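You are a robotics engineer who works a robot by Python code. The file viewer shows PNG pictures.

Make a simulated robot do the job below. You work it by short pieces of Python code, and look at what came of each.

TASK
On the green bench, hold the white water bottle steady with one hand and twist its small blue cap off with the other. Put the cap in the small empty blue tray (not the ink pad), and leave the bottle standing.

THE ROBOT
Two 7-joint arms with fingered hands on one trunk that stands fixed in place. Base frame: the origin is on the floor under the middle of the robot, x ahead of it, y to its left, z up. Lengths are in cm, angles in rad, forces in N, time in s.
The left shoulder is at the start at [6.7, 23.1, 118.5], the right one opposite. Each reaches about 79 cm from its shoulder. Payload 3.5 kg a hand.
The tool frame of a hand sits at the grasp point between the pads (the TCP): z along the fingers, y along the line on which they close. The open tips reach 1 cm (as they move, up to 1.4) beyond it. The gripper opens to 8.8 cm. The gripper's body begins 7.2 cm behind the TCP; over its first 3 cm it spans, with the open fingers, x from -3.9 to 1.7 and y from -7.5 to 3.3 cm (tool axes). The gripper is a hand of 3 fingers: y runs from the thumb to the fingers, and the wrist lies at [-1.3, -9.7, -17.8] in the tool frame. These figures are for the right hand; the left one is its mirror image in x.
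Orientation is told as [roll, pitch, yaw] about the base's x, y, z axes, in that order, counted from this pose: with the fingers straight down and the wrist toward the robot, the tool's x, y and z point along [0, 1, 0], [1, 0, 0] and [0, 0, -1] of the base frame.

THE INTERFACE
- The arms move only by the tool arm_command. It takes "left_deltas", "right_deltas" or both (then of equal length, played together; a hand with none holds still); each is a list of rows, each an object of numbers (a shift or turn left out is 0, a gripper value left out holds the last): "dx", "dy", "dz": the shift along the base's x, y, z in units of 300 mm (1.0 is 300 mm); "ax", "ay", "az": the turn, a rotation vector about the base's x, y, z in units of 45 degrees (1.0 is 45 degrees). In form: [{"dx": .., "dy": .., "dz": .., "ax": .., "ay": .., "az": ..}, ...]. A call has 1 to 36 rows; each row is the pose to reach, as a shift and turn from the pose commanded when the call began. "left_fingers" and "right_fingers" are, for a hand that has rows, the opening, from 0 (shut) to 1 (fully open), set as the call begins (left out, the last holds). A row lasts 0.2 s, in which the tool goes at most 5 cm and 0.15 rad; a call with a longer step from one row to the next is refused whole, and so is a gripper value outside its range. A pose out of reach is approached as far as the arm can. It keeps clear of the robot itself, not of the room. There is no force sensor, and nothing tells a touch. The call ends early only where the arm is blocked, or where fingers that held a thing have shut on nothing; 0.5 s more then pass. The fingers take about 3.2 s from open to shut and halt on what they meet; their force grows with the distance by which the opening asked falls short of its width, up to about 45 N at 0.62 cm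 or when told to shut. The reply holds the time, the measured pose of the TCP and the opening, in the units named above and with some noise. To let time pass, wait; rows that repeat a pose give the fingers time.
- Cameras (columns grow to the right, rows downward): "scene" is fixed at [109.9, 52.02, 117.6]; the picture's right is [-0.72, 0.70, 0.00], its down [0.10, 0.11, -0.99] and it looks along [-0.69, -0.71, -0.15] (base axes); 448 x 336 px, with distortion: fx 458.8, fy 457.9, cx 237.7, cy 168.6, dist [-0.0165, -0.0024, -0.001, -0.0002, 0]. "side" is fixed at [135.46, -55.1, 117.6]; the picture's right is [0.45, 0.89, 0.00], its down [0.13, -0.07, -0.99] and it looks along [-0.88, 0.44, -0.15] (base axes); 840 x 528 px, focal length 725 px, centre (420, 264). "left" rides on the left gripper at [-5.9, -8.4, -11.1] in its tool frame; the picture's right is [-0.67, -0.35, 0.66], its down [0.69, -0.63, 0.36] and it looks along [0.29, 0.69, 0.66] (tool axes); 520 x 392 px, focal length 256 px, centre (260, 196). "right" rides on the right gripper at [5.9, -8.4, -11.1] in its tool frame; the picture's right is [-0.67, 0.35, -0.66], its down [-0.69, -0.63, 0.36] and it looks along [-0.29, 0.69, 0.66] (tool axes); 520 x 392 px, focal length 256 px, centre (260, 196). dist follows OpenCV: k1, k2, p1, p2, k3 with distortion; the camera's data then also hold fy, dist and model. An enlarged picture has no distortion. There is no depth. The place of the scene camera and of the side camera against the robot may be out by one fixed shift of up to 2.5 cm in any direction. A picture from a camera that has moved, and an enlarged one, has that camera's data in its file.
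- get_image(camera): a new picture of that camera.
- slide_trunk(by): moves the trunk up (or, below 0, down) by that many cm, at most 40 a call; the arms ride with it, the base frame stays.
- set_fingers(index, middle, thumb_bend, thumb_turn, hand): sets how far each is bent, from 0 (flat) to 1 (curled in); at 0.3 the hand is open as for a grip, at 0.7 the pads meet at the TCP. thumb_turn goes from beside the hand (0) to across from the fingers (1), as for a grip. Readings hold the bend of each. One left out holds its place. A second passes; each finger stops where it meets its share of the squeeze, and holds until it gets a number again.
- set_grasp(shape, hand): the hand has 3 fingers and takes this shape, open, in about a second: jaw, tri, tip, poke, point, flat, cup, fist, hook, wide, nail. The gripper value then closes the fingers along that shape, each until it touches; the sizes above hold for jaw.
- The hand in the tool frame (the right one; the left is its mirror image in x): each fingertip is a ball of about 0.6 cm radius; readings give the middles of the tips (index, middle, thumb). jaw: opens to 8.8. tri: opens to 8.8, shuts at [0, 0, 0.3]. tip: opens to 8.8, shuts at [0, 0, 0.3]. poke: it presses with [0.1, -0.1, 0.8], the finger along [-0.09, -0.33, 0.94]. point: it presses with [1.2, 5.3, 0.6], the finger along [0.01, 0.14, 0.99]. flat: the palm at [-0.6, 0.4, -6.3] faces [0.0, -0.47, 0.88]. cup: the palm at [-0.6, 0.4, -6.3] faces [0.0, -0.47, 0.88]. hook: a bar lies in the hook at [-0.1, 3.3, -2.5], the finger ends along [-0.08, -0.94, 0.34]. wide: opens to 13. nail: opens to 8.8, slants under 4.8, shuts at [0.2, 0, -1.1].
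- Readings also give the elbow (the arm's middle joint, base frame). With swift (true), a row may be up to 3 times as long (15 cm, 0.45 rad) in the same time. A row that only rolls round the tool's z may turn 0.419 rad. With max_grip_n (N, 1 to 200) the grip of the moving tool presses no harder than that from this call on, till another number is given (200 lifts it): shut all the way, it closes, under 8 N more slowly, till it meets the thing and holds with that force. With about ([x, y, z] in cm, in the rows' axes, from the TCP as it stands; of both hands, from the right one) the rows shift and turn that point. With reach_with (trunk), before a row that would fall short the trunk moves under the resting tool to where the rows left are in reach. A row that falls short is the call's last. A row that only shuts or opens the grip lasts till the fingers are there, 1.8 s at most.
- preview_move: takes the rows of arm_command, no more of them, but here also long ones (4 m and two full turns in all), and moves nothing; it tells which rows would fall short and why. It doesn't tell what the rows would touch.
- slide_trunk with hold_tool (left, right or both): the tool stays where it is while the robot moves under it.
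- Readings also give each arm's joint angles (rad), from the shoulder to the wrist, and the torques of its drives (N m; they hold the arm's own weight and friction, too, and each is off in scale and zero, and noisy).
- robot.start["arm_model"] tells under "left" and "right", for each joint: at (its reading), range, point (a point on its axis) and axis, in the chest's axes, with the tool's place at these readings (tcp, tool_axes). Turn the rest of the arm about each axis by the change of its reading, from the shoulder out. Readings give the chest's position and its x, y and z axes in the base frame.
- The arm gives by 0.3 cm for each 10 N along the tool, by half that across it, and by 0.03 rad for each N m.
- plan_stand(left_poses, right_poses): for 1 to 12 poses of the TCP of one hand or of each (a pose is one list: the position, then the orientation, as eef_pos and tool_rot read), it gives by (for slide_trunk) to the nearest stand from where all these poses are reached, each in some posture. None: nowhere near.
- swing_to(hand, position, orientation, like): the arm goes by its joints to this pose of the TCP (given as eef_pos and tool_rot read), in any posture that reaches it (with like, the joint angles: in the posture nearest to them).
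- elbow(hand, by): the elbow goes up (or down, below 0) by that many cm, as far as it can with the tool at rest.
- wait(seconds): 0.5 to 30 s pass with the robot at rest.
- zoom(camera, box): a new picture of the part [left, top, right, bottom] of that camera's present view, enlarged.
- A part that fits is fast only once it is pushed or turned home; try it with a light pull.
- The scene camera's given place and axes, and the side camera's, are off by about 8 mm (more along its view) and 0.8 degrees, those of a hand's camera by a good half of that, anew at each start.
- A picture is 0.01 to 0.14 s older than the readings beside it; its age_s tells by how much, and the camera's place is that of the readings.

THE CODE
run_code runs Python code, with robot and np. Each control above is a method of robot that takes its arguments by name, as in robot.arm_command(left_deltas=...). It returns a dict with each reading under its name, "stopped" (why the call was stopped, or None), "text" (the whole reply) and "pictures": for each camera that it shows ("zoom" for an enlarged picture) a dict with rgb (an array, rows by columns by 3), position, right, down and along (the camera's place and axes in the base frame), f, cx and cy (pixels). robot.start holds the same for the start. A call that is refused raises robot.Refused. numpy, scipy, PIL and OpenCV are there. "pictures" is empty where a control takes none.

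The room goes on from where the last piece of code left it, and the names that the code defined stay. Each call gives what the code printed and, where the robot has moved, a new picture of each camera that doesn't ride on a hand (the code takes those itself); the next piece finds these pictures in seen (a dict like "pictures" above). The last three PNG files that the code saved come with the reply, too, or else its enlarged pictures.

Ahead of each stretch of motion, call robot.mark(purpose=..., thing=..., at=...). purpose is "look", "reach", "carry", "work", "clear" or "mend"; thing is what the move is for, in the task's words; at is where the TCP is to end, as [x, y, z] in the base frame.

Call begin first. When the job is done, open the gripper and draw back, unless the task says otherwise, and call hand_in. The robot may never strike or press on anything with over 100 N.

Request:
begin()

```text
The code runs in /workdir/runs/start0.
time_s: 0.0
left_eef_pos: [46.68, -2.12, 116.17]
left_tool_rot: [-0.001, 0.001, 0.001]
left_finger_gap: 8.75
left_shape: jaw
left_bend: [0.3, 0.3, 0.3, 0.97]
left_fingertips: [[-0.55, 4.83, 0.16], [0.94, 5.07, 0.28], [-0.04, -5.03, 0.19]]
left_joint angles: [2.253, 0.738, -1.496, 1.782, -2.131, 1.691, -2.107]
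left_joint torques: [12.71, 4.67, 4.88, -2.94, -0.42, -0.22, 0.01]
left_elbow: [31.03, 27.16, 136.2]
right_eef_pos: [40.03, -39.27, 116.41]
right_tool_rot: [0.003, 0.001, 0.0]
right_finger_gap: 8.78
right_shape: jaw
right_bend: [0.3, 0.3, 0.3, 0.97]
right_fingertips: [[0.44, 4.85, 0.21], [-0.85, 5.0, 0.27], [-0.04, -5.08, 0.06]]
right_joint angles: [0.693, 2.381, -0.433, 2.089, 2.356, -0.963, 0.625]
right_joint torques: [3.87, 9.54, 4.66, -4.32, -0.06, 0.4, -0.02]
right_elbow: [2.27, -46.13, 136.13]
trunk travel left (down, up): [-23.6, 21.8]
chest position: [1.08, -0.2, 116.03]
chest axes: [[0.9916, 0.0, -0.129], [0.0002, 1.0, 0.0013], [0.129, -0.0013, 0.9916]]
at 0 s; pictures: scene, side
```

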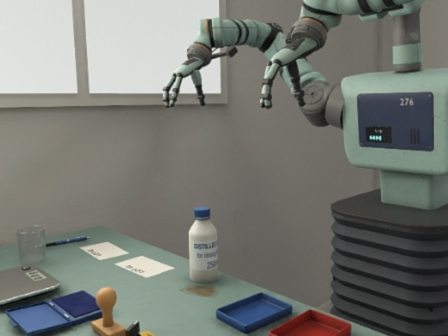

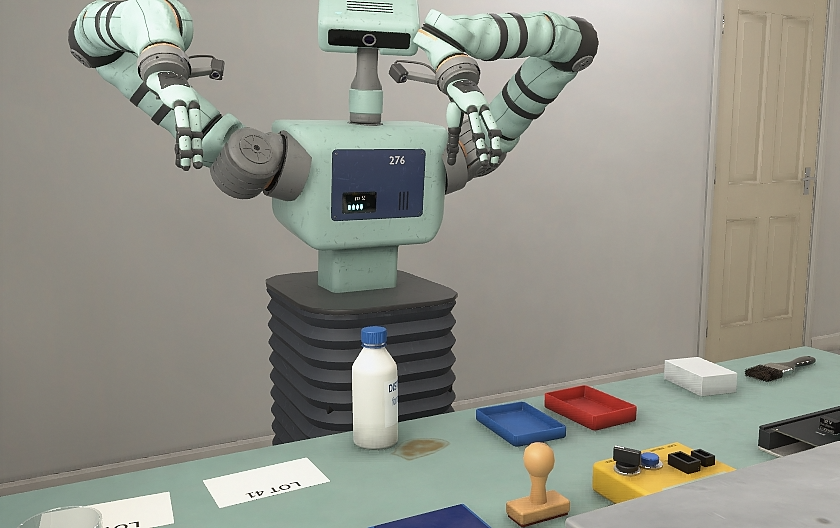

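```python
import json
from PIL import Image
print({k:(v if k not in('pictures','text') else None) for k,v in robot.start.items()})
for c,p in robot.start['pictures'].items():
    print(c,{k:v for k,v in p.items() if k!='rgb'})
def save(p,n): Image.fromarray(np.asarray(p['rgb']).astype(np.uint8)).save(n)
L0=robot.get_image(camera='left')['pictures']['left'];R0=robot.get_image(camera='right')['pictures']['right']
print({k:v for k,v in L0.items() if k!='rgb'});print({k:v for k,v in R0.items() if k!='rgb'})
save(L0,'l0.png');save(R0,'r0.png')
```

```text
{'stopped': None, 'text': None, 'time_s': 0.0, 'left_eef_pos': [46.68, -2.12, 116.17], 'left_tool_rot': [-0.001, 0.001, 0.001], 'left_finger_gap': 8.75, 'left_shape': 'jaw', 'left_bend': [0.3, 0.3, 0.3, 0.97], 'left_fingertips': [[-0.55, 4.83, 0.16], [0.94, 5.07, 0.28], [-0.04, -5.03, 0.19]], 'left_joint angles': [2.253, 0.738, -1.496, 1.782, -2.131, 1.691, -2.107], 'left_joint torques': [12.71, 4.67, 4.88, -2.94, -0.42, -0.22, 0.01], 'left_elbow': [31.03, 27.16, 136.2], 'right_eef_pos': [40.03, -39.27, 116.41], 'right_tool_rot': [0.003, 0.001, 0.0], 'right_finger_gap': 8.78, 'right_shape': 'jaw', 'right_bend': [0.3, 0.3, 0.3, 0.97], 'right_fingertips': [[0.44, 4.85, 0.21], [-0.85, 5.0, 0.27], [-0.04, -5.08, 0.06]], 'right_joint angles': [0.693, 2.381, -0.433, 2.089, 2.356, -0.963, 0.625], 'right_joint torques': [3.87, 9.54, 4.66, -4.32, -0.06, 0.4, -0.02], 'right_elbow': [2.27, -46.13, 136.13], 'trunk travel left (down, up)': [-23.6, 21.8], 'chest position': [1.08, -0.2, 116.03], 'chest axes': [[0.9916, 0.0, -0.129], [0.0002, 1.0, 0.0013], [0.129, -0.0013, 0.9916]], 'pictures': None, 'arm_model': {'left': {'at': [2.25392, 0.73862, -1.4961, 1.7825, -2.13105, 1.69175, -2.10731], 'range': [[-1.15192, 2.96706], [-0.40143, 2.56563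], [-2.56563, 2.56563], [0.03491, 2.51327], [-2.86234, 2.86234], [-2.86234, 2.86234], [-3.00197, 3.00197]], 'point': [[3.72, 17.45, 0.07], [5.26, 23.24, 3.17], [11.59, 25.38, 9.25], [27.17, 27.63, 23.56], [30.49, 18.68, 24.61], [32.97, -0.5, 22.73], [36.82, -0.51, 18.81]], 'axis': [[0.0005, -0.9557, -0.2943], [-0.633, -0.2281, 0.7398], [-0.7006, -0.2377, -0.6728], [0.6558, 0.1571, -0.7384], [-0.1277, 0.9871, 0.0966], [0.1802, 0.4441, 0.8776], [-0.701, 0.0013, 0.7132]], 'slides': [False, False, False, False, False, False, False], 'tcp': [44.9, -1.8, 6.37], 'tool_axes': [[0.0, 1.0, -0.0018], [0.9914, 0.0002, 0.1306], [0.1306, -0.0018, -0.9914]]}, 'right': {'at': [0.69307, 2.37976, -0.43302, 2.08864, 2.35585, -0.96395, 0.62483], 'range': [[-1.15192, 2.96706], [-0.40143, 2.56563], [-2.56563, 2.56563], [0.03491, 2.51327], [-2.86234, 2.86234], [-2.86234, 2.86234], [-3.00197, 3.00197]], 'point': [[3.72, -17.15, 0.12], [4.99, -23.75, 0.57], [2.16, -30.28, 6.14], [-1.75, -45.82, 20.13], [7.62, -45.36, 22.15], [26.37, -40.21, 22.09], [30.22, -40.22, 18.16]], 'axis': [[-0.0008, -0.9549, 0.2968], [-0.7679, -0.1895, -0.6119], [-0.3129, -0.7226, 0.6164], [-0.1853, 0.683, 0.7066], [0.9643, 0.2648, -0.0032], [0.7116, -0.7026, -0.0006], [0.7009, -0.0014, -0.7132]], 'slides': [False, False, False, False, False, False, False], 'tcp': [38.29, -38.98, 5.72], 'tool_axes': [[0.0003, 1.0, -0.0017], [0.9914, 0.0, 0.1305], [0.1305, -0.0017, -0.9914]]}}}
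scene {'position': array([109.9 ,  52.02, 117.6 ]), 'right': array([-0.7161,  0.698 ,  0.    ]), 'down': array([ 0.1029,  0.1056, -0.9891]), 'along': array([-0.6904, -0.7083, -0.1475]), 'f': 458.8, 'cx': 237.7, 'cy': 168.6, 'fy': 457.9, 'dist': array([-0.0165, -0.0024, -0.001 , -0.0002,  0.    ]), 'model': 'radial', 'age_s': 0.04}
right {'position': array([ 31.65, -33.25, 127.52]), 'right': array([ 0.3491, -0.6695,  0.6556]), 'down': array([-0.6294, -0.6858, -0.3652]), 'along': array([ 0.6942, -0.2852, -0.6608]), 'f': 256.1, 'cx': 260.0, 'cy': 196.0, 'age_s': 0.029}
left {'position': array([ 38.29,  -7.97, 127.34]), 'right': array([-0.3494, -0.6693, -0.6556]), 'down': array([-0.6302,  0.6858, -0.3642]), 'along': array([ 0.6933,  0.2859, -0.6615]), 'f': 256.1, 'cx': 260.0, 'cy': 196.0, 'age_s': 0.043}
side {'position': array([135.46, -55.1 , 117.6 ]), 'right': array([0.4472, 0.8944, 0.    ]), 'down': array([ 0.1331, -0.0665, -0.9889]), 'along': array([-0.8845,  0.4422, -0.1488]), 'f': 725.3, 'cx': 420.0, 'cy': 264.0, 'age_s': 0.022}
{'position': array([ 38.29,  -7.97, 127.34]), 'right': array([-0.3494, -0.6693, -0.6556]), 'down': array([-0.6302,  0.6858, -0.3642]), 'along': array([ 0.6933,  0.2859, -0.6615]), 'f': 256.1, 'cx': 260.0, 'cy': 196.0, 'age_s': 0.043}
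{'position': array([ 31.65, -33.25, 127.52]), 'right': array([ 0.3491, -0.6695,  0.6556]), 'down': array([-0.6294, -0.6858, -0.3652]), 'along': array([ 0.6942, -0.2852, -0.6608]), 'f': 256.1, 'cx': 260.0, 'cy': 196.0, 'age_s': 0.029}
at 0 s; pictures: l0.png, r0.png
```

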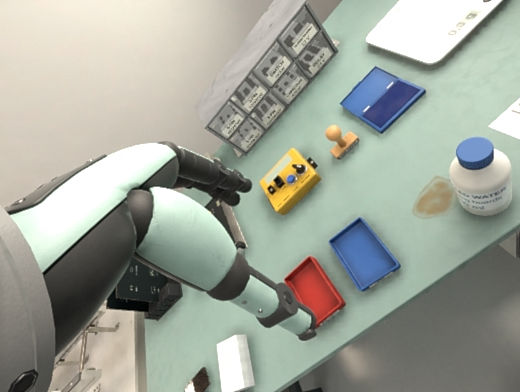

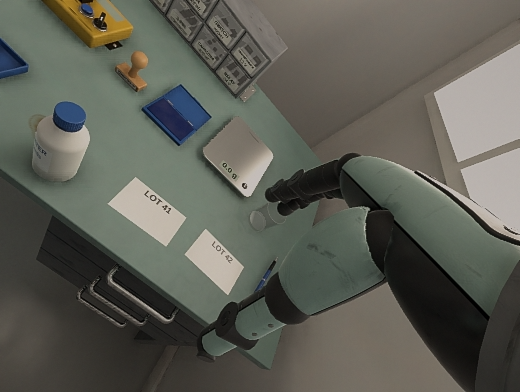

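```python
Z={}
for c,b in dict(scene=[150,195,270,295],side=[305,315,465,465],left=[420,125,520,225],right=[10,90,110,190]).items():
    Z[c]=robot.zoom(camera=c,box=b)['pictures']['zoom']
    print(c,Z[c]['rgb'].shape,{k:v for k,v in Z[c].items() if k!='rgb'})
    save(Z[c],f'z_{c}.png')
```

```text
scene (333, 448, 3) {'position': array([109.9 ,  52.02, 117.6 ]), 'right': array([-0.7161,  0.698 ,  0.    ]), 'down': array([ 0.1029,  0.1056, -0.9891]), 'along': array([-0.6904, -0.7083, -0.1475]), 'f': 1519.2, 'cx': 315.7, 'cy': -87.7, 'age_s': 0.04}
side (528, 840, 3) {'position': array([135.46, -55.1 , 117.6 ]), 'right': array([0.4472, 0.8944, 0.    ]), 'down': array([ 0.1331, -0.0665, -0.9889]), 'along': array([-0.8845,  0.4422, -0.1488]), 'f': 2553.2, 'cx': 543.2, 'cy': -179.5, 'age_s': 0.022}
left (392, 520, 3) {'position': array([ 38.29,  -7.97, 127.34]), 'right': array([-0.3494, -0.6693, -0.6556]), 'down': array([-0.6302,  0.6858, -0.3642]), 'along': array([ 0.6933,  0.2859, -0.6615]), 'f': 1004.0, 'cx': -499.2, 'cy': 278.3, 'age_s': 0.043}
right (392, 520, 3) {'position': array([ 31.65, -33.25, 127.52]), 'right': array([ 0.3491, -0.6695,  0.6556]), 'down': array([-0.6294, -0.6858, -0.3652]), 'along': array([ 0.6942, -0.2852, -0.6608]), 'f': 1004.0, 'cx': 1019.2, 'cy': 415.5, 'age_s': 0.029}
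at 0 s; pictures: z_side.png, z_left.png, z_right.png
```

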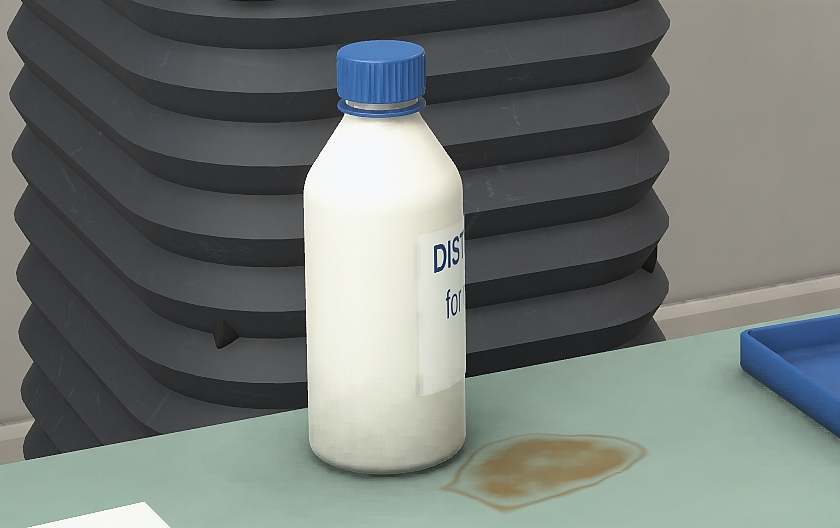

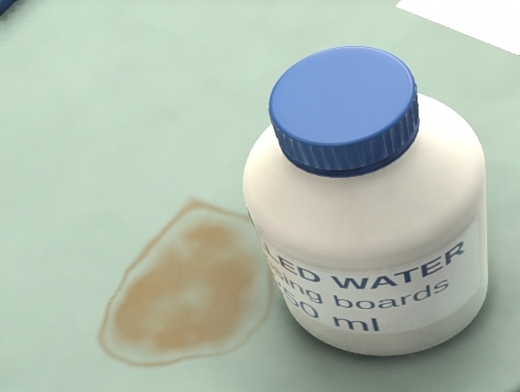

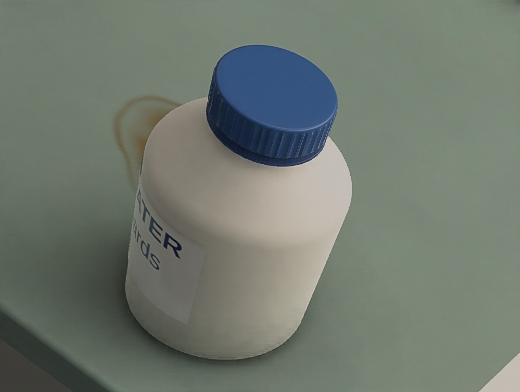

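View /workdir/runs/start0/z_scene.png

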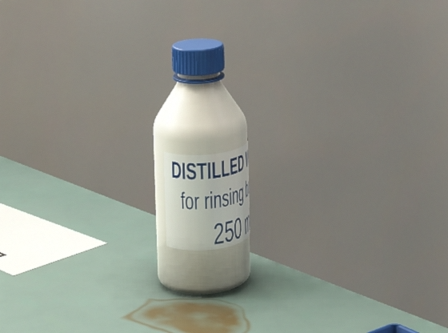

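```python
import cv2
from scipy.spatial.transform import Rotation as Rot
def ray(p,u,v):
    if 'dist' in p and p.get('dist') is not None:
        K=np.array([[p['f'],0,p['cx']],[0,p.get('fy',p['f']),p['cy']],[0,0,1]])
        x,y=cv2.undistortPoints(np.array([[[u,v]]],float),K,np.array(p['dist']))[0,0]
    else: x=(u-p['cx'])/p['f'];y=(v-p['cy'])/p['f']
    d=np.array(p['along'])+x*np.array(p['right'])+y*np.array(p['down'])
    return np.array(p['position'],float),d/np.linalg.norm(d)
def tri(rs):
    A=np.zeros((3,3));b=np.zeros(3)
    for o,d in rs:
        M=np.eye(3)-np.outer(d,d);A+=M;b+=M@o
    x=np.linalg.solve(A,b)
    return x,[np.round((x-o)-d*((x-o)@d),2) for o,d in rs]
def proj(p,X):
    v=np.array(X,float)-p['position'];z=v@p['along']
    return np.stack([p['cx']+p['f']*(v@p['right'])/z,p['cy']+p['f']*(v@p['down'])/z],-1)
def onz(p,u,v,z):
    o,d=ray(p,u,v);return o+d*(z-o[2])/d[2]
px=dict(scene=(198,44),side=(381,49),left=(342,95),right=(276,88))
rs={c:ray(Z[c],*px[c]) for c in px}
print(tri(rs.values()))
print('hands',tri([rs['left'],rs['right']]),'fixed',tri([rs['scene'],rs['side']]))
C=tri(rs.values())[0]
for c,w in dict(scene=(52,93),side=(89,159)).items():
    z=(C-Z[c]['position'])@Z[c]['along'];print(c,z,np.array(w)*z/Z[c]['f'])
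# heights along axis
def hz(p,u,v,xy):
    o,d=ray(p,u,v);t=((np.array(xy)-o[:2])@d[:2])/(d[:2]@d[:2]);return o+t*d
for v in (49,93,107,120,185,440):print(v,hz(Z['side'],383,v,C[:2]))
for v in (44,69,77,120,275):print(v,hz(Z['scene'],200,v,C[:2]))
S0=robot.start['pictures']
Zt={}
for c,b in dict(scene=[205,265,305,336],side=[460,385,580,460],left=[320,205,420,300]).items():
    Zt[c]=robot.zoom(camera=c,box=b)['pictures']['zoom'];save(Zt[c],f'zt_{c}.png')
```

```text
(array([ 51.67807889, -19.30414021,  95.61891131]), [array([ 0.63, -0.51, -0.05]), array([0.16, 0.45, 0.13]), array([-0.8 , -0.33, -0.24]), array([0.01, 0.39, 0.17])])
hands (array([ 52.67172361, -19.30737925,  94.53388405]), [array([-0.32,  0.07, -0.17]), array([ 0.32, -0.07,  0.17])]) fixed (array([ 50.58698538, -19.38027577,  95.37143306]), [array([ 0.03,  0.01, -0.12]), array([-0.03, -0.01,  0.12])])
scene 93.9575134281066 [3.21602863 5.75174352]
side 93.20482442032599 [3.24895401 5.80431109]
49 [ 51.52236713 -19.67307077  95.48415899]
93 [ 51.51647606 -19.6872083   93.8337063 ]
107 [ 51.51459615 -19.6917226   93.30674486]
120 [ 51.51284813 -19.69592139  92.8166346 ]
185 [ 51.5040735  -19.71701618  90.35462519]
440 [ 51.46908486 -19.80142946  80.5078363 ]
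44 [ 50.95988165 -18.70562118  95.67212831]
69 [ 50.97340292 -18.71711946  94.08379286]
77 [ 50.97774482 -18.72080984  93.57386191]
120 [ 51.00120893 -18.74073706  90.81905981]
275 [ 51.08759654 -18.81387071  80.690075  ]
at 0 s; pictures: zt_scene.png, zt_side.png, zt_left.png
```

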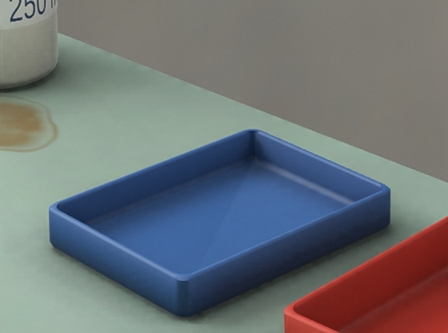

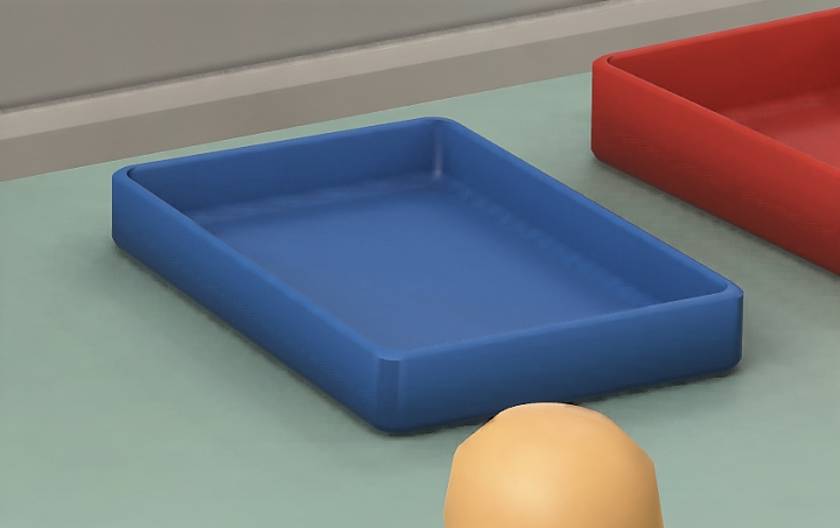

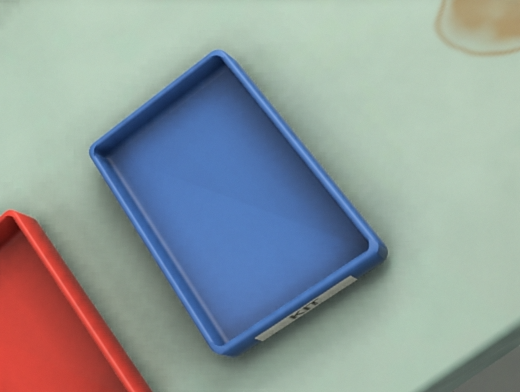

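```python
from PIL import ImageDraw
R00=np.array([[0,1,0],[1,0,0],[0,0,-1]],float).T
def Rtool(rpy): return Rot.from_euler('xyz',rpy).as_matrix()@R00
def rpy_of(R): return Rot.from_matrix(R@R00.T).as_euler('xyz')
def tips(r,h): return np.array(r[h+'_eef_pos'])+np.array(r[h+'_fingertips'])@Rtool(r[h+'_tool_rot']).T
st=robot.start
ZH={}
ims=[]
for c in('scene','side'):
    for h in('left','right'):
        T=tips(st,h);uv=proj(S0[c],T);m=uv.mean(0)
        w=40 if c=='scene' else 55
        p=robot.zoom(camera=c,box=[int(m[0]-w),int(m[1]-w*.7),int(m[0]+w),int(m[1]+w*.6)])['pictures']['zoom'];ZH[c,h]=p
        im=Image.fromarray(p['rgb']);s=2 if c=='scene' else 1
        im=im.resize((im.width*s,im.height*s),Image.LANCZOS);d=ImageDraw.Draw(im)
        for X in T:
            u,v=proj(p,X)*s;r=.6*p['f']/((X-p['position'])@p['along'])*s
            d.ellipse([u-r,v-r,u+r,v+r],outline='red')
        print(c,h,proj(p,T),im.size)
        ims.append(im)
def cat(ims,n):
    W=sum(i.width for i in ims);H=max(i.height for i in ims);o=Image.new('RGB',(W,H));x=0
    for i in ims:o.paste(i,(x,0));x+=i.width
    o.save(n)
cat(ims[:2],'a.png');cat(ims[2:],'b.png')
```

```text
scene left [[144.25066965 181.2010663 ]
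 [174.65297245 186.05234558]
 [357.2573713  177.90015826]] (896, 666)
scene right [[174.19987444 184.87876773]
 [153.67647103 186.13800304]
 [347.67039007 179.30754176]] (896, 666)
side left [[483.02475562 288.86568914]
 [559.67899428 295.21152427]
 [239.22711584 282.44276556]] (840, 528)
side right [[492.59675262 290.5831004 ]
 [413.43653505 295.23512415]
 [363.27386198 274.0295552 ]] (840, 528)
at 0 s; pictures: a.png, b.png
```

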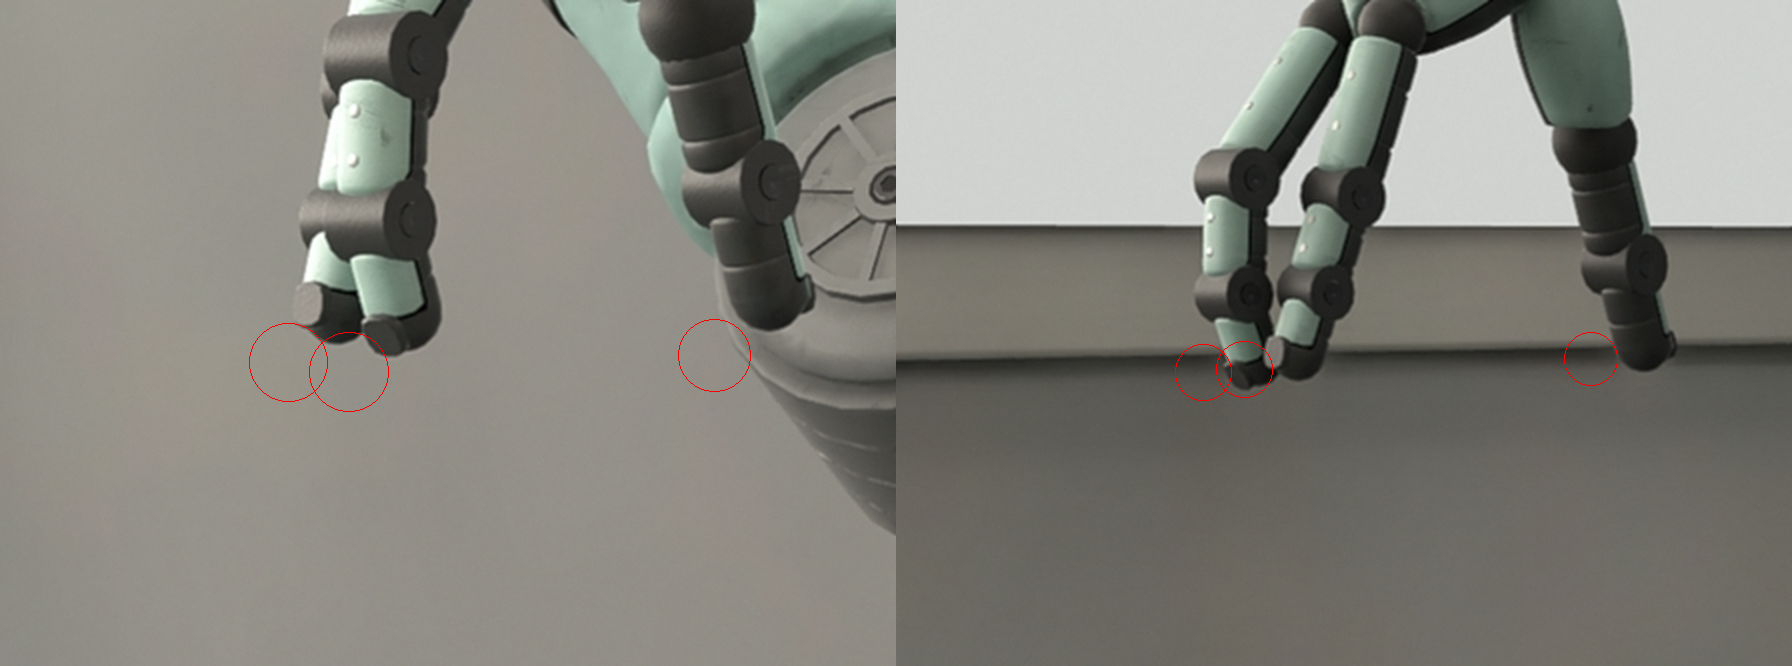

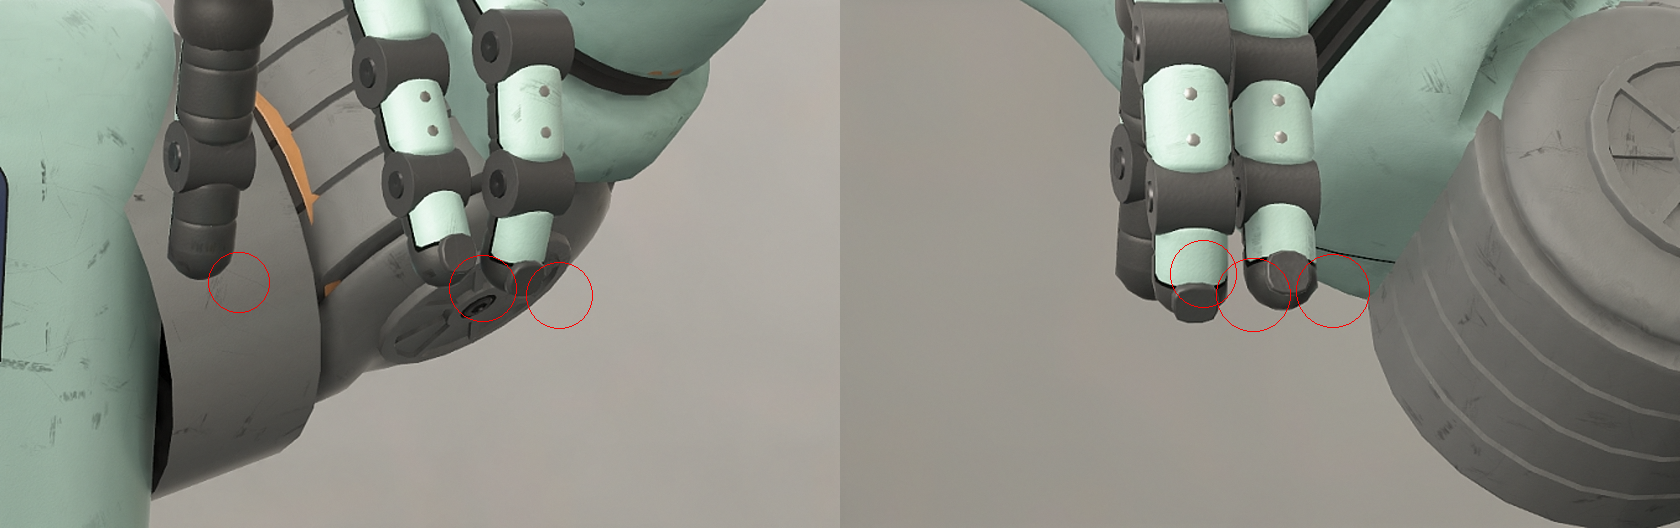

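```python
ZP={}
for k,(c,b) in dict(a=('side',[190,440,345,520]),b=('scene',[70,225,190,290]),c=('right',[95,165,255,305]),d=('right',[100,40,225,155]),e=('left',[315,55,435,170]),f=('scene',[0,275,125,336])).items():
    ZP[k]=robot.zoom(camera=c,box=b)['pictures']['zoom']
I=lambda p:Image.fromarray(p['rgb'])
cat([I(ZP['a']),I(ZP['b'])],'a.png');cat([I(ZP['c']),I(ZP['d'])],'b.png');cat([I(ZP['e']),I(ZP['f'])],'c.png')
```

```text
at 0 s; pictures: a.png, b.png, c.png
```

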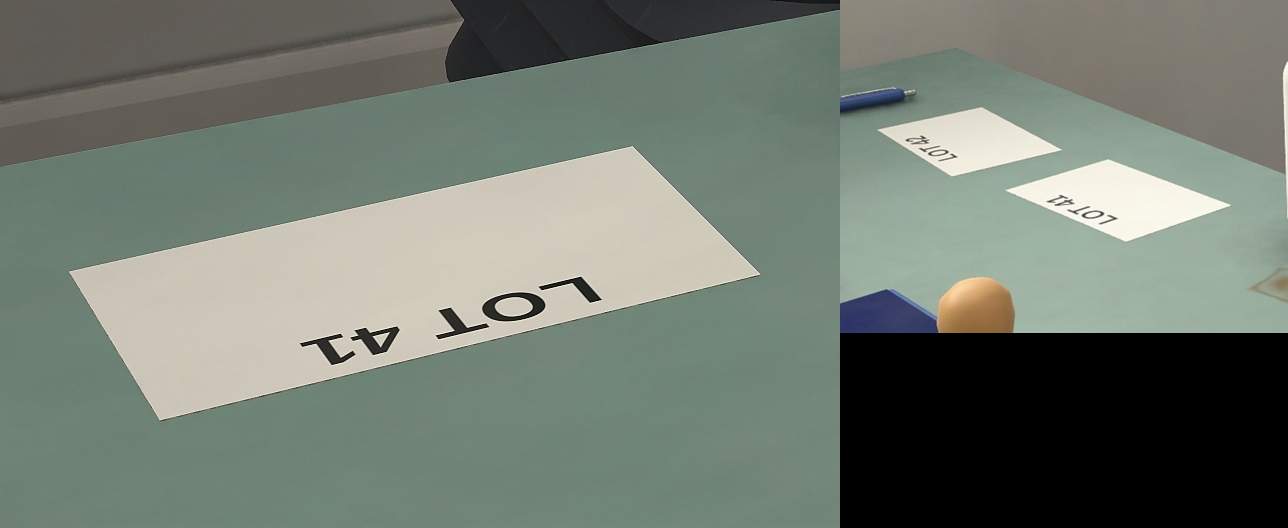

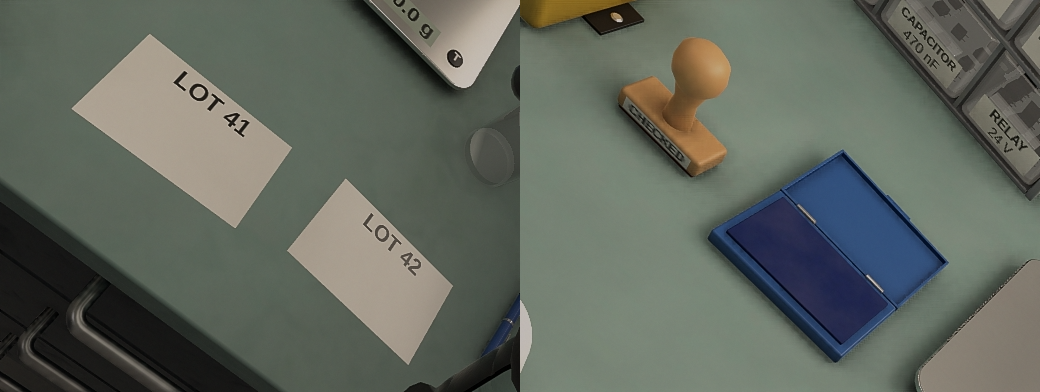

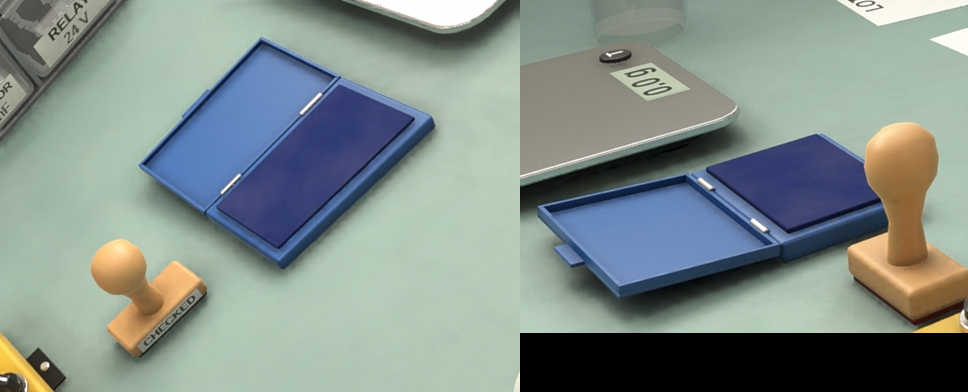

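```python
from scipy.optimize import least_squares
obs=[] # name, cam, pic, u,v, sigma(cm)
def add(n,c,p,u,v,s=.06): obs.append((n,c,p,u,v,s))
known={}
for h in('left','right'):
    for i,X in enumerate(tips(st,h)): known[h+str(i)]=X
for i,(u,v) in enumerate([(338,305),(401,314),(766,293)]):add('left%d'%i,'scene',ZH['scene','left'],u/2,v/2,.12)
for i,(u,v) in enumerate([(402,351),(355,356),(747,343)]):add('right%d'%i,'scene',ZH['scene','right'],u/2,v/2,.12)
for i,(u,v) in enumerate([(440,250),(515,260),(200,247)]):add('left%d'%i,'side',ZH['side','left'],u,v,.12)
for i,(u,v) in enumerate([(441,273),(351,277),(307,267)]):add('right%d'%i,'side',ZH['side','right'],u,v,.12)
for c in px:add('cap',c,Z[c],*px[c])
for n,a,b,c in zip(['p_nl','p_fl','p_fr','p_nr'],[(633,146),(760,274),(160,420),(69,271)],[(391,205),(287,241),(166,190),(268,159)],[(72,108),(150,34),(292,148),(236,228)]):
    add(n,'side',ZP['a'],*a);add(n,'scene',ZP['b'],*b);add(n,'right',ZP['c'],*c)
add('p_nl','left',Z['left'],395,7)
for n,b,c in zip(['q_nl','q_fl','q_fr','q_nr'],[(222,150),(113,176),(37,129),(141,107)],[(287,250),(346,179),(453,286),(409,365)]):
    add(n,'scene',ZP['b'],*b);add(n,'right',ZP['c'],*c)
for n,d,e,f in zip(['h_l','h_r','lid_l','lid_r','stamp'],[(287,214),(355,283),(322,150),(428,262),(181,68)],[(230,184),(311,104),(139,166),(261,38),(118,266)],[(240,226),(186,184),(97,288),(17,207),(381,162)]):
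    add(n,'right',ZP['d'],*d);add(n,'left',ZP['e'],*e);add(n,'scene',ZP['f'],*f)
for n,a,b,c in zip(['t_nr','t_nl','t_fl','t_fr'],[(253,130),(386,188),(182,278),(53,207)],[(120,171),(439,119),(737,290),(389,355)],[(377,246),(222,350),(93,151),(218,53)]):
    add(n,'scene',Zt['scene'],*a);add(n,'side',Zt['side'],*b);add(n,'left',Zt['left'],*c)
cams=['scene','side','left','right']
def corr(p,c,par):
    q=dict(p);M=np.array([p['right'],p['down'],p['along']]).T
    M2=M@Rot.from_rotvec(par[c][3:]).as_matrix()
    q['position']=np.array(p['position'])+M@par[c][:3]+(par['sh'] if c in('scene','side') else 0)
    q['right'],q['down'],q['along']=M2.T;return q
def BA():
    names=sorted({o[0] for o in obs}-set(known))
    X0=[tri([ray(o[2],o[3],o[4]) for o in obs if o[0]==n])[0] for n in names]
    def un(x):
        par={c:x[6*i:6*i+6] for i,c in enumerate(cams)};par['sh']=x[24:27]
        P=dict(zip(names,x[27:].reshape(-1,3)));P.update(known);return par,P
    def f(x):
        par,P=un(x);r=[]
        for n,c,p,u,v,s in obs:
            q=corr(p,c,par);z=(P[n]-q['position'])@q['along']
            r+=list((proj(q,P[n])-[u,v])*z/q['f']/s)
        for c in cams:
            k=1 if c in('scene','side') else .55
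            r+=list(par[c][:3]/(np.array([.5,.5,.8])*k))+list(par[c][3:]/(.009*k))
        r+=list(par['sh']/1.2)
        zs=np.array([P[n][2] for n in names if n[:2] in('p_','q_')]);r+=list((zs-zs.mean())/.03)
        zs=np.array([P[n][2] for n in names if n[:2] in('t_',)]);r+=list((zs-zs.mean())/.05)
        return np.array(r)
    s=least_squares(f,np.r_[np.zeros(27),np.ravel(X0)])
    cov=np.linalg.inv(s.jac.T@s.jac);sd=np.sqrt(np.diag(cov))
    par,P=un(s.x);print('rms',np.sqrt(np.mean(s.fun**2)),np.abs(s.fun).max())
    for k in par:print(k,np.round(par[k],3))
    for i,n in enumerate(names):print(n,np.round(P[n],2),np.round(sd[27+3*i:30+3*i],2))
    return par,P
par,P=BA()
C=P['cap']
for v in (49,93,107,120,185,440):print(v,hz(corr(Z['side'],'side',par),383,v,C[:2]))
zt=P['p_nl'][2]
print('edge',onz(corr(ZP['a'],'side',par),0,166,zt),onz(corr(ZP['a'],'side',par),839,10,zt),onz(corr(Zt['side'],'side',par),0,181,zt))
```

```text
rms 6.081826174044305 37.64332996967782
scene [-0.01  -0.935  2.269 -0.008 -0.043  0.036]
side [ 0.941  0.869  0.75   0.01  -0.006  0.01 ]
left [-0.302  0.006 -2.048  0.017  0.018  0.03 ]
right [-3.048 -3.057  2.879 -0.03   0.056 -0.021]
sh [-2.442  1.033 -0.626]
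cap [ 51.92 -20.23  95.91] [0.1  0.08 0.08]
h_l [ 79.83 -22.59  82.28] [0.14 0.12 0.14]
h_r [ 79.83 -28.8   82.39] [0.14 0.12 0.14]
lid_l [ 86.85 -20.58  82.61] [0.15 0.13 0.15]
lid_r [ 86.91 -31.14  82.82] [0.15 0.13 0.16]
p_fl [ 60.9  -28.86  81.78] [0.12 0.1  0.11]
p_fr [ 61.76 -40.78  81.8 ] [0.13 0.11 0.11]
p_nl [ 55.48 -28.57  82.01] [0.11 0.09 0.1 ]
p_nr [ 54.68 -41.06  81.82] [0.13 0.1  0.11]
q_fl [ 62.86 -45.39  81.83] [0.13 0.13 0.11]
q_fr [ 62.33 -57.66  81.84] [0.14 0.16 0.11]
q_nl [ 55.81 -44.6   81.83] [0.13 0.12 0.11]
q_nr [ 55.15 -56.94  81.83] [0.14 0.15 0.11]
stamp [ 76.78 -14.03  87.13] [0.13 0.11 0.13]
t_fl [61.76  2.39 82.66] [0.13 0.11 0.11]
t_fr [61.32 -4.99 82.62] [0.12 0.1  0.11]
t_nl [51.43  3.02 82.64] [0.13 0.1  0.11]
t_nr [50.98 -4.35 82.58] [0.12 0.09 0.1 ]
49 [ 52.21964509 -19.50580493  95.82527405]
93 [ 52.20756685 -19.53424572  94.25202239]
107 [ 52.20371573 -19.54332579  93.74984128]
120 [ 52.2001362  -19.55177062  93.28283553]
185 [ 52.18218813 -19.59418841  90.93772185]
440 [ 52.1109581  -19.76377377  81.57237868]
edge [ 49.11213304 -41.64759127  82.01384056] [ 49.00804691 -22.55095688  82.01384056] [48.79048869 -5.57638166 82.01384056]
at 0 s; pictures: none, as the robot has not moved
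```

```python
obs=[(('p_fl',)+o[1:]) if (o[0]=='p_nl' and o[1]=='left') else o for o in obs]
par,P=BA()
C=P['cap']
for v in (49,93,107,120,185,440):print(v,hz(corr(Z['side'],'side',par),383,v,C[:2]))
zt=P['p_nl'][2]
print('edge',onz(corr(ZP['a'],'side',par),0,166,zt),onz(corr(ZP['a'],'side',par),839,10,zt),onz(corr(Zt['side'],'side',par),0,181,zt))
a=robot.zoom(camera='scene',box=[140,0,360,135])['pictures']['zoom'];b=robot.zoom(camera='side',box=[380,0,620,180])['pictures']['zoom']
cat([I(a).resize((896,666)),I(b)],'a.png')
```

```text
rms 0.4315420067982934 1.670724988427679
scene [-0.194  0.353  0.538  0.004 -0.012  0.015]
side [ 0.306 -0.279  0.259 -0.001 -0.002  0.01 ]
left [ 0.151  0.247 -0.418 -0.001  0.004  0.002]
right [ 0.005 -0.257  0.009 -0.002 -0.     0.004]
sh [ 0.232  0.519 -0.686]
cap [ 52.17 -19.34  95.15] [0.1  0.08 0.08]
h_l [ 80.96 -20.94  81.21] [0.14 0.12 0.14]
h_r [ 80.93 -27.35  81.25] [0.14 0.12 0.15]
lid_l [ 88.17 -18.69  81.62] [0.15 0.13 0.15]
lid_r [ 88.12 -29.59  81.7 ] [0.15 0.13 0.16]
p_fl [ 60.35 -28.55  80.06] [0.12 0.09 0.11]
p_fr [ 60.95 -41.24  80.06] [0.13 0.1  0.11]
p_nl [ 52.8  -28.93  80.07] [0.12 0.09 0.11]
p_nr [ 53.41 -41.63  80.07] [0.13 0.1  0.11]
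q_fl [ 62.02 -46.06  80.06] [0.13 0.12 0.11]
q_fr [ 61.15 -58.74  80.07] [0.14 0.15 0.11]
q_nl [ 54.52 -45.46  80.06] [0.13 0.12 0.11]
q_nr [ 53.59 -58.22  80.06] [0.14 0.15 0.11]
stamp [ 78.01 -12.11  86.25] [0.13 0.11 0.13]
t_fl [62.36  3.34 81.51] [0.13 0.11 0.11]
t_fr [61.95 -4.12 81.52] [0.12 0.1  0.11]
t_nl [51.83  3.85 81.51] [0.13 0.1  0.11]
t_nr [51.46 -3.6  81.53] [0.12 0.09 0.1 ]
49 [ 52.2028254  -19.27167967  95.15198657]
93 [ 52.19032752 -19.30148543  93.51457309]
107 [ 52.18634159 -19.31100394  92.99176752]
120 [ 52.18263632 -19.31985769  92.50551937]
185 [ 52.16405141 -19.36434627  90.06286609]
440 [ 52.0901895  -19.54249159  80.29280175]
edge [ 47.08482606 -42.03404618  80.06833594] [ 47.27279225 -21.84966107  80.06833594] [47.31039728 -3.99614462 80.06833594]
at 0 s; pictures: a.png
```

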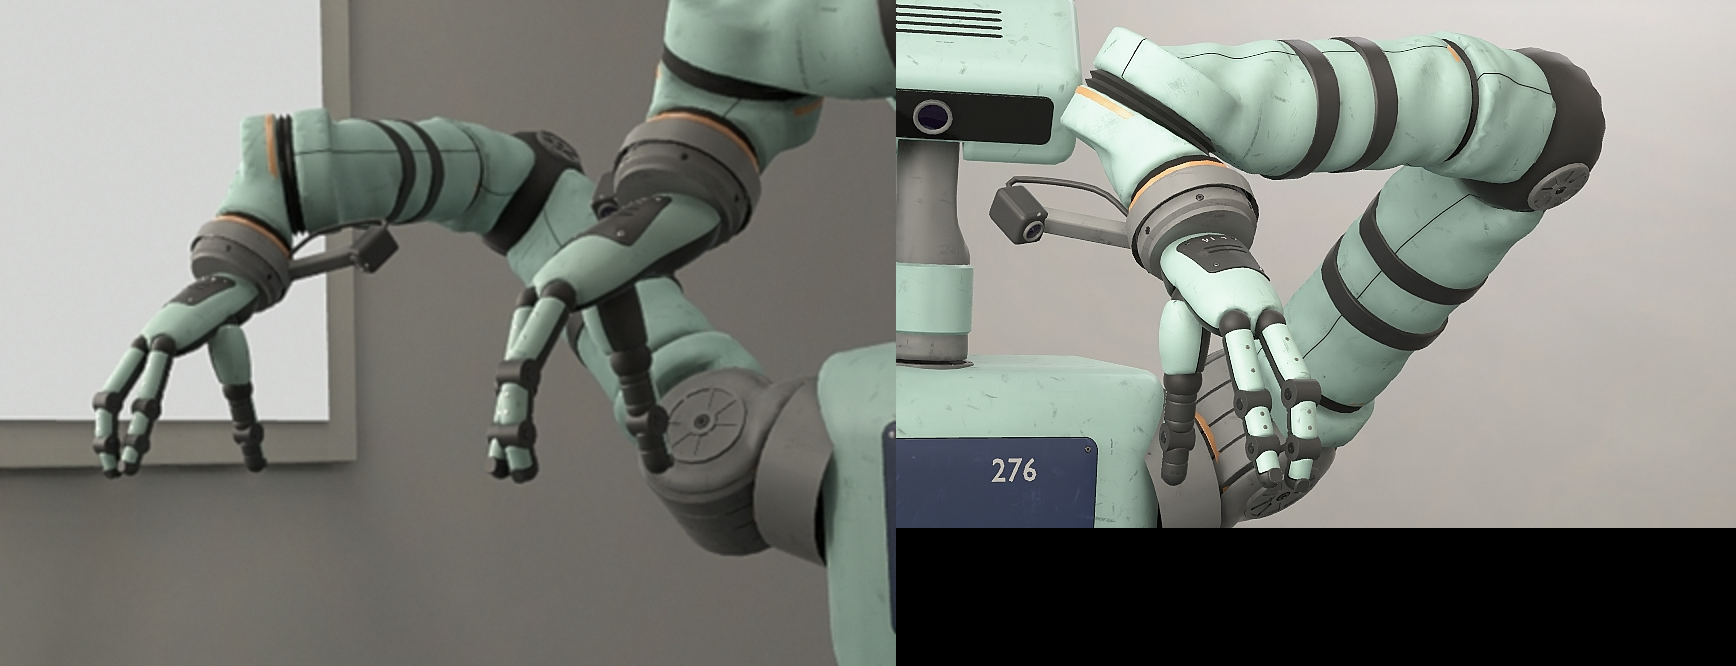

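```python
def row(p0,R0,p,R):
    d=(np.array(p)-p0)/30;a=Rot.from_matrix(R@R0.T).as_rotvec()/(np.pi/4)
    return dict(dx=d[0],dy=d[1],dz=d[2],ax=a[0],ay=a[1],az=a[2])
cmd={h:(np.array(st[h+'_eef_pos']),Rtool(st[h+'_tool_rot'])) for h in('left','right')}
Rdown=lambda deg:Rtool([0,0,np.radians(deg)])
G=np.array([52.17,-19.34,95.0])
for h in('right','left'):
  for sg in(-1,1):
    y0=0 if h=='right' else -45
    rows=[row(*cmd[h],G,Rdown(y0+sg*a)) for a in range(0,260,15)]
    r=robot.preview_move(**{h+'_deltas':rows});print(h,sg,r['text'])
```

```text
right -1 right hand would fall short: row 9, 10, 11, 12, 13, 14, 15 (row 9: joint 3, 7 at its end (1 is at the shoulder); short by 0.2 cm and 0.297 rad; another posture of the arm reaches the last pose; with reach_with the robot looks for a place from which the rows are in reach)
right fingertips at the last pose, as now bent (base frame): [[50.3, -14.6, 95.0], [51.7, -14.2, 94.9], [53.4, -24.1, 95.0]]
right 1 right hand would fall short: row 11, 12, 13, 14, 15, 16, 17, 18 (row 11: joint 5 at its end (1 is at the shoulder); short by 0.1 cm and 0.052 rad; another posture of the arm reaches the last pose; with reach_with the robot looks for a place from which the rows are in reach)
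right fingertips at the last pose, as now bent (base frame): [[51.3, -24.1, 95.0], [49.9, -23.8, 94.9], [53.4, -14.4, 95.0]]
left -1 left hand would fall short: row 3, 4, 5, 6, 7, 8, 9, 10, 11, 12, 13, 14, 15, 16, 17, 18 (row 3: joint 7 at its end (1 is at the shoulder); short by 0.1 cm and 0.297 rad; no clear posture reaches the last pose from here; with reach_with the robot looks for a place from which the rows are in reach)
left fingertips at the last pose, as now bent (base frame): [[55.0, -15.2, 95.0], [53.8, -14.4, 94.9], [49.6, -23.5, 95.1]]
left 1 left hand would fall short: row 5, 6, 7, 8, 9, 10, 11, 12, 13, 14, 15, 16, 17, 18 (row 5: the arm would meet the robot's body; short by 0.0 cm and 0.209 rad; no clear posture reaches the last pose from here; with reach_with the robot looks for a place from which the rows are in reach)
left fingertips at the last pose, as now bent (base frame): [[47.6, -21.2, 95.0], [48.2, -22.5, 94.9], [56.4, -16.7, 95.1]]
at 0 s; pictures: scene, side
```

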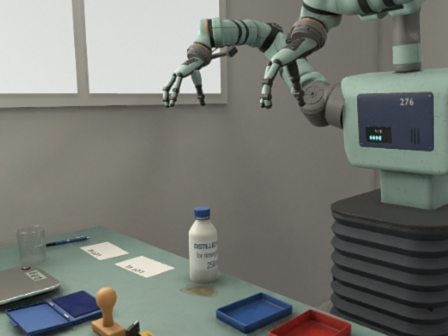

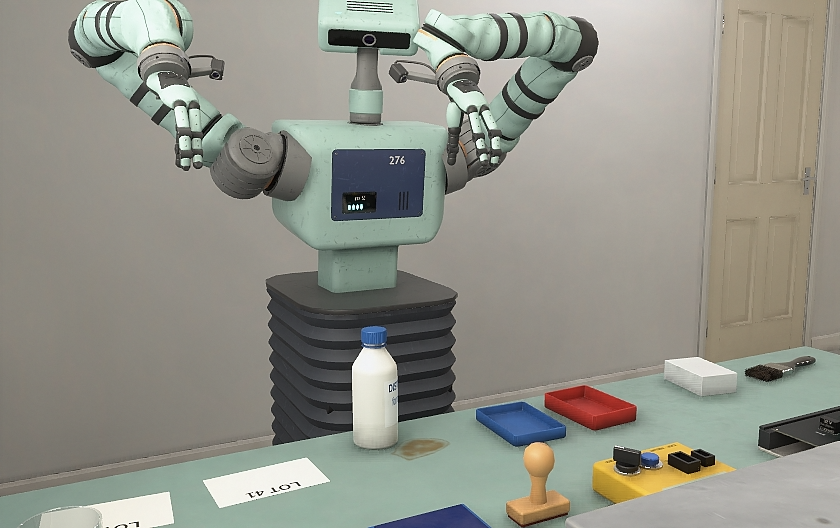

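```python
def Rside(th,tilt=0):
    th=np.radians(th);z=np.array([np.cos(th),np.sin(th),0]);x=np.array([0,0,-1.]);y=np.cross(z,x)
    R=np.array([x,y,z]).T
    return R@Rot.from_rotvec([0,np.radians(tilt),0]).as_matrix()
B=np.array([52.17,-19.34,86.3])
for th in(-30,-45,-60,-70,-80,-90):
  for tilt in(0,):
    R=Rside(th,tilt)
    rows=[row(*cmd['left'],B-R[:,2]*d+np.array([0,0,dz]),R) for d,dz in((10,3),(5,0),(0,0))]
    r=robot.preview_move(left_deltas=rows);print(th,tilt,r['text'])
AM=st['arm_model']
def FK(h,q,r=st):
    m=AM[h];T=np.eye(4);pts=[]
    for i in range(7):
        a=np.array(m['axis'][i]);p=np.array(m['point'][i]);pts.append((T@np.r_[p,1])[:3])
        A=np.eye(4);A[:3,:3]=Rot.from_rotvec(a*(q[i]-m['at'][i])).as_matrix();A[:3,3]=p-A[:3,:3]@p;T=T@A
    Cx=np.array(r['chest axes']).T;c=np.array(r['chest position'])
    return c+Cx@(T@np.r_[m['tcp'],1])[:3],Cx@T[:3,:3]@np.array(m['tool_axes']).T,c+np.array(pts)@Cx.T
for h in('left','right'):print(FK(h,st[h+'_joint angles']))
print(r.keys())
```

```text
-30 0 left hand would fall short: row 1, 2, 3 (row 1: the arm would meet the robot's body; short by 13.7 cm and 0.838 rad; the last pose is in reach with the trunk moved by -5.0 cm; with reach_with the robot looks for a place from which the rows are in reach)
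left fingertips at the last pose, as now bent (base frame): [[54.7, -15.1, 87.0], [54.8, -15.0, 85.6], [49.7, -23.6, 86.5]]
-45 0 left hand would fall short: row 1, 2, 3 (row 1: joint 5 at its end (1 is at the shoulder); short by 14.8 cm and 0.873 rad; another posture of the arm reaches the last pose; with reach_with the robot looks for a place from which the rows are in reach)
left fingertips at the last pose, as now bent (base frame): [[55.7, -15.9, 87.0], [55.8, -15.9, 85.6], [48.6, -22.8, 86.5]]
-60 0 left hand would fall short: row 1, 2, 3 (row 1: joint 5 at its end (1 is at the shoulder); short by 15.8 cm and 0.908 rad; another posture of the arm reaches the last pose; with reach_with the robot looks for a place from which the rows are in reach)
left fingertips at the last pose, as now bent (base frame): [[56.4, -16.9, 87.0], [56.6, -17.0, 85.6], [47.8, -21.8, 86.5]]
-70 0 left hand would fall short: row 1, 2, 3 (row 1: joint 5 at its end (1 is at the shoulder); short by 15.2 cm and 0.873 rad; another posture of the arm reaches the last pose; with reach_with the robot looks for a place from which the rows are in reach)
left fingertips at the last pose, as now bent (base frame): [[56.7, -17.7, 87.0], [56.9, -17.8, 85.6], [47.4, -21.0, 86.5]]
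-80 0 left hand would fall short: row 1, 2, 3 (row 1: joint 5 at its end (1 is at the shoulder); short by 14.2 cm and 0.785 rad; another posture of the arm reaches the last pose; with reach_with the robot looks for a place from which the rows are in reach)
left fingertips at the last pose, as now bent (base frame): [[56.9, -18.6, 87.0], [57.0, -18.6, 85.6], [47.2, -20.2, 86.5]]
-90 0 every row is in reach
left fingertips at the last pose, as now bent (base frame): [[57.0, -19.4, 87.0], [57.1, -19.5, 85.6], [47.1, -19.3, 86.5]]
(array([ 46.4339214 ,  -2.02908254, 116.51641788]), array([[ 2.34895094e-04,  9.99920467e-01,  9.76286515e-04],
       [ 1.00000204e+00, -2.36798664e-04, -9.14513133e-04],
       [-8.87907259e-04,  9.77149291e-04, -9.99922520e-01]]), array([[  4.781272  ,  17.249909  , 115.642217  ],
       [  6.71036661,  23.03629931, 118.52354944],
       [ 13.77776583,  25.16483046, 123.73225317],
       [ 31.08612869,  27.38766572, 135.8985363 ],
       [ 34.51348094,  18.43668957, 136.49657521],
       [ 36.72646921,  -0.74059224, 134.28531064],
       [ 40.03565796,  -0.74814852, 129.89947352]]))
(array([ 39.77337203, -39.1849414 , 116.73161595]), array([[ 8.97793371e-04,  9.99905411e-01,  2.07645538e-03],
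       [ 1.00000178e+00, -7.88668187e-04, -5.78954255e-04],
       [-5.90769996e-04,  2.07718013e-03, -9.99907857e-01]]), array([[  4.780802  , -17.350156  , 115.646817  ],
       [  6.09674685, -23.9507673 , 115.92055623],
       [  4.00251097, -30.48050112, 121.80682569],
       [  1.91443895, -46.02228611, 136.17943775],
       [ 11.46662539, -45.56764672, 136.97323153],
       [ 30.05419258, -40.42724327, 134.49491845],
       [ 33.36735422, -40.43491925, 130.10313649]]))
dict_keys(['stopped', 'text', 'every row is in reach', 'left fingertips at the last pose, as now bent (base frame)', 'pictures'])
at 0 s; pictures: scene, side
```

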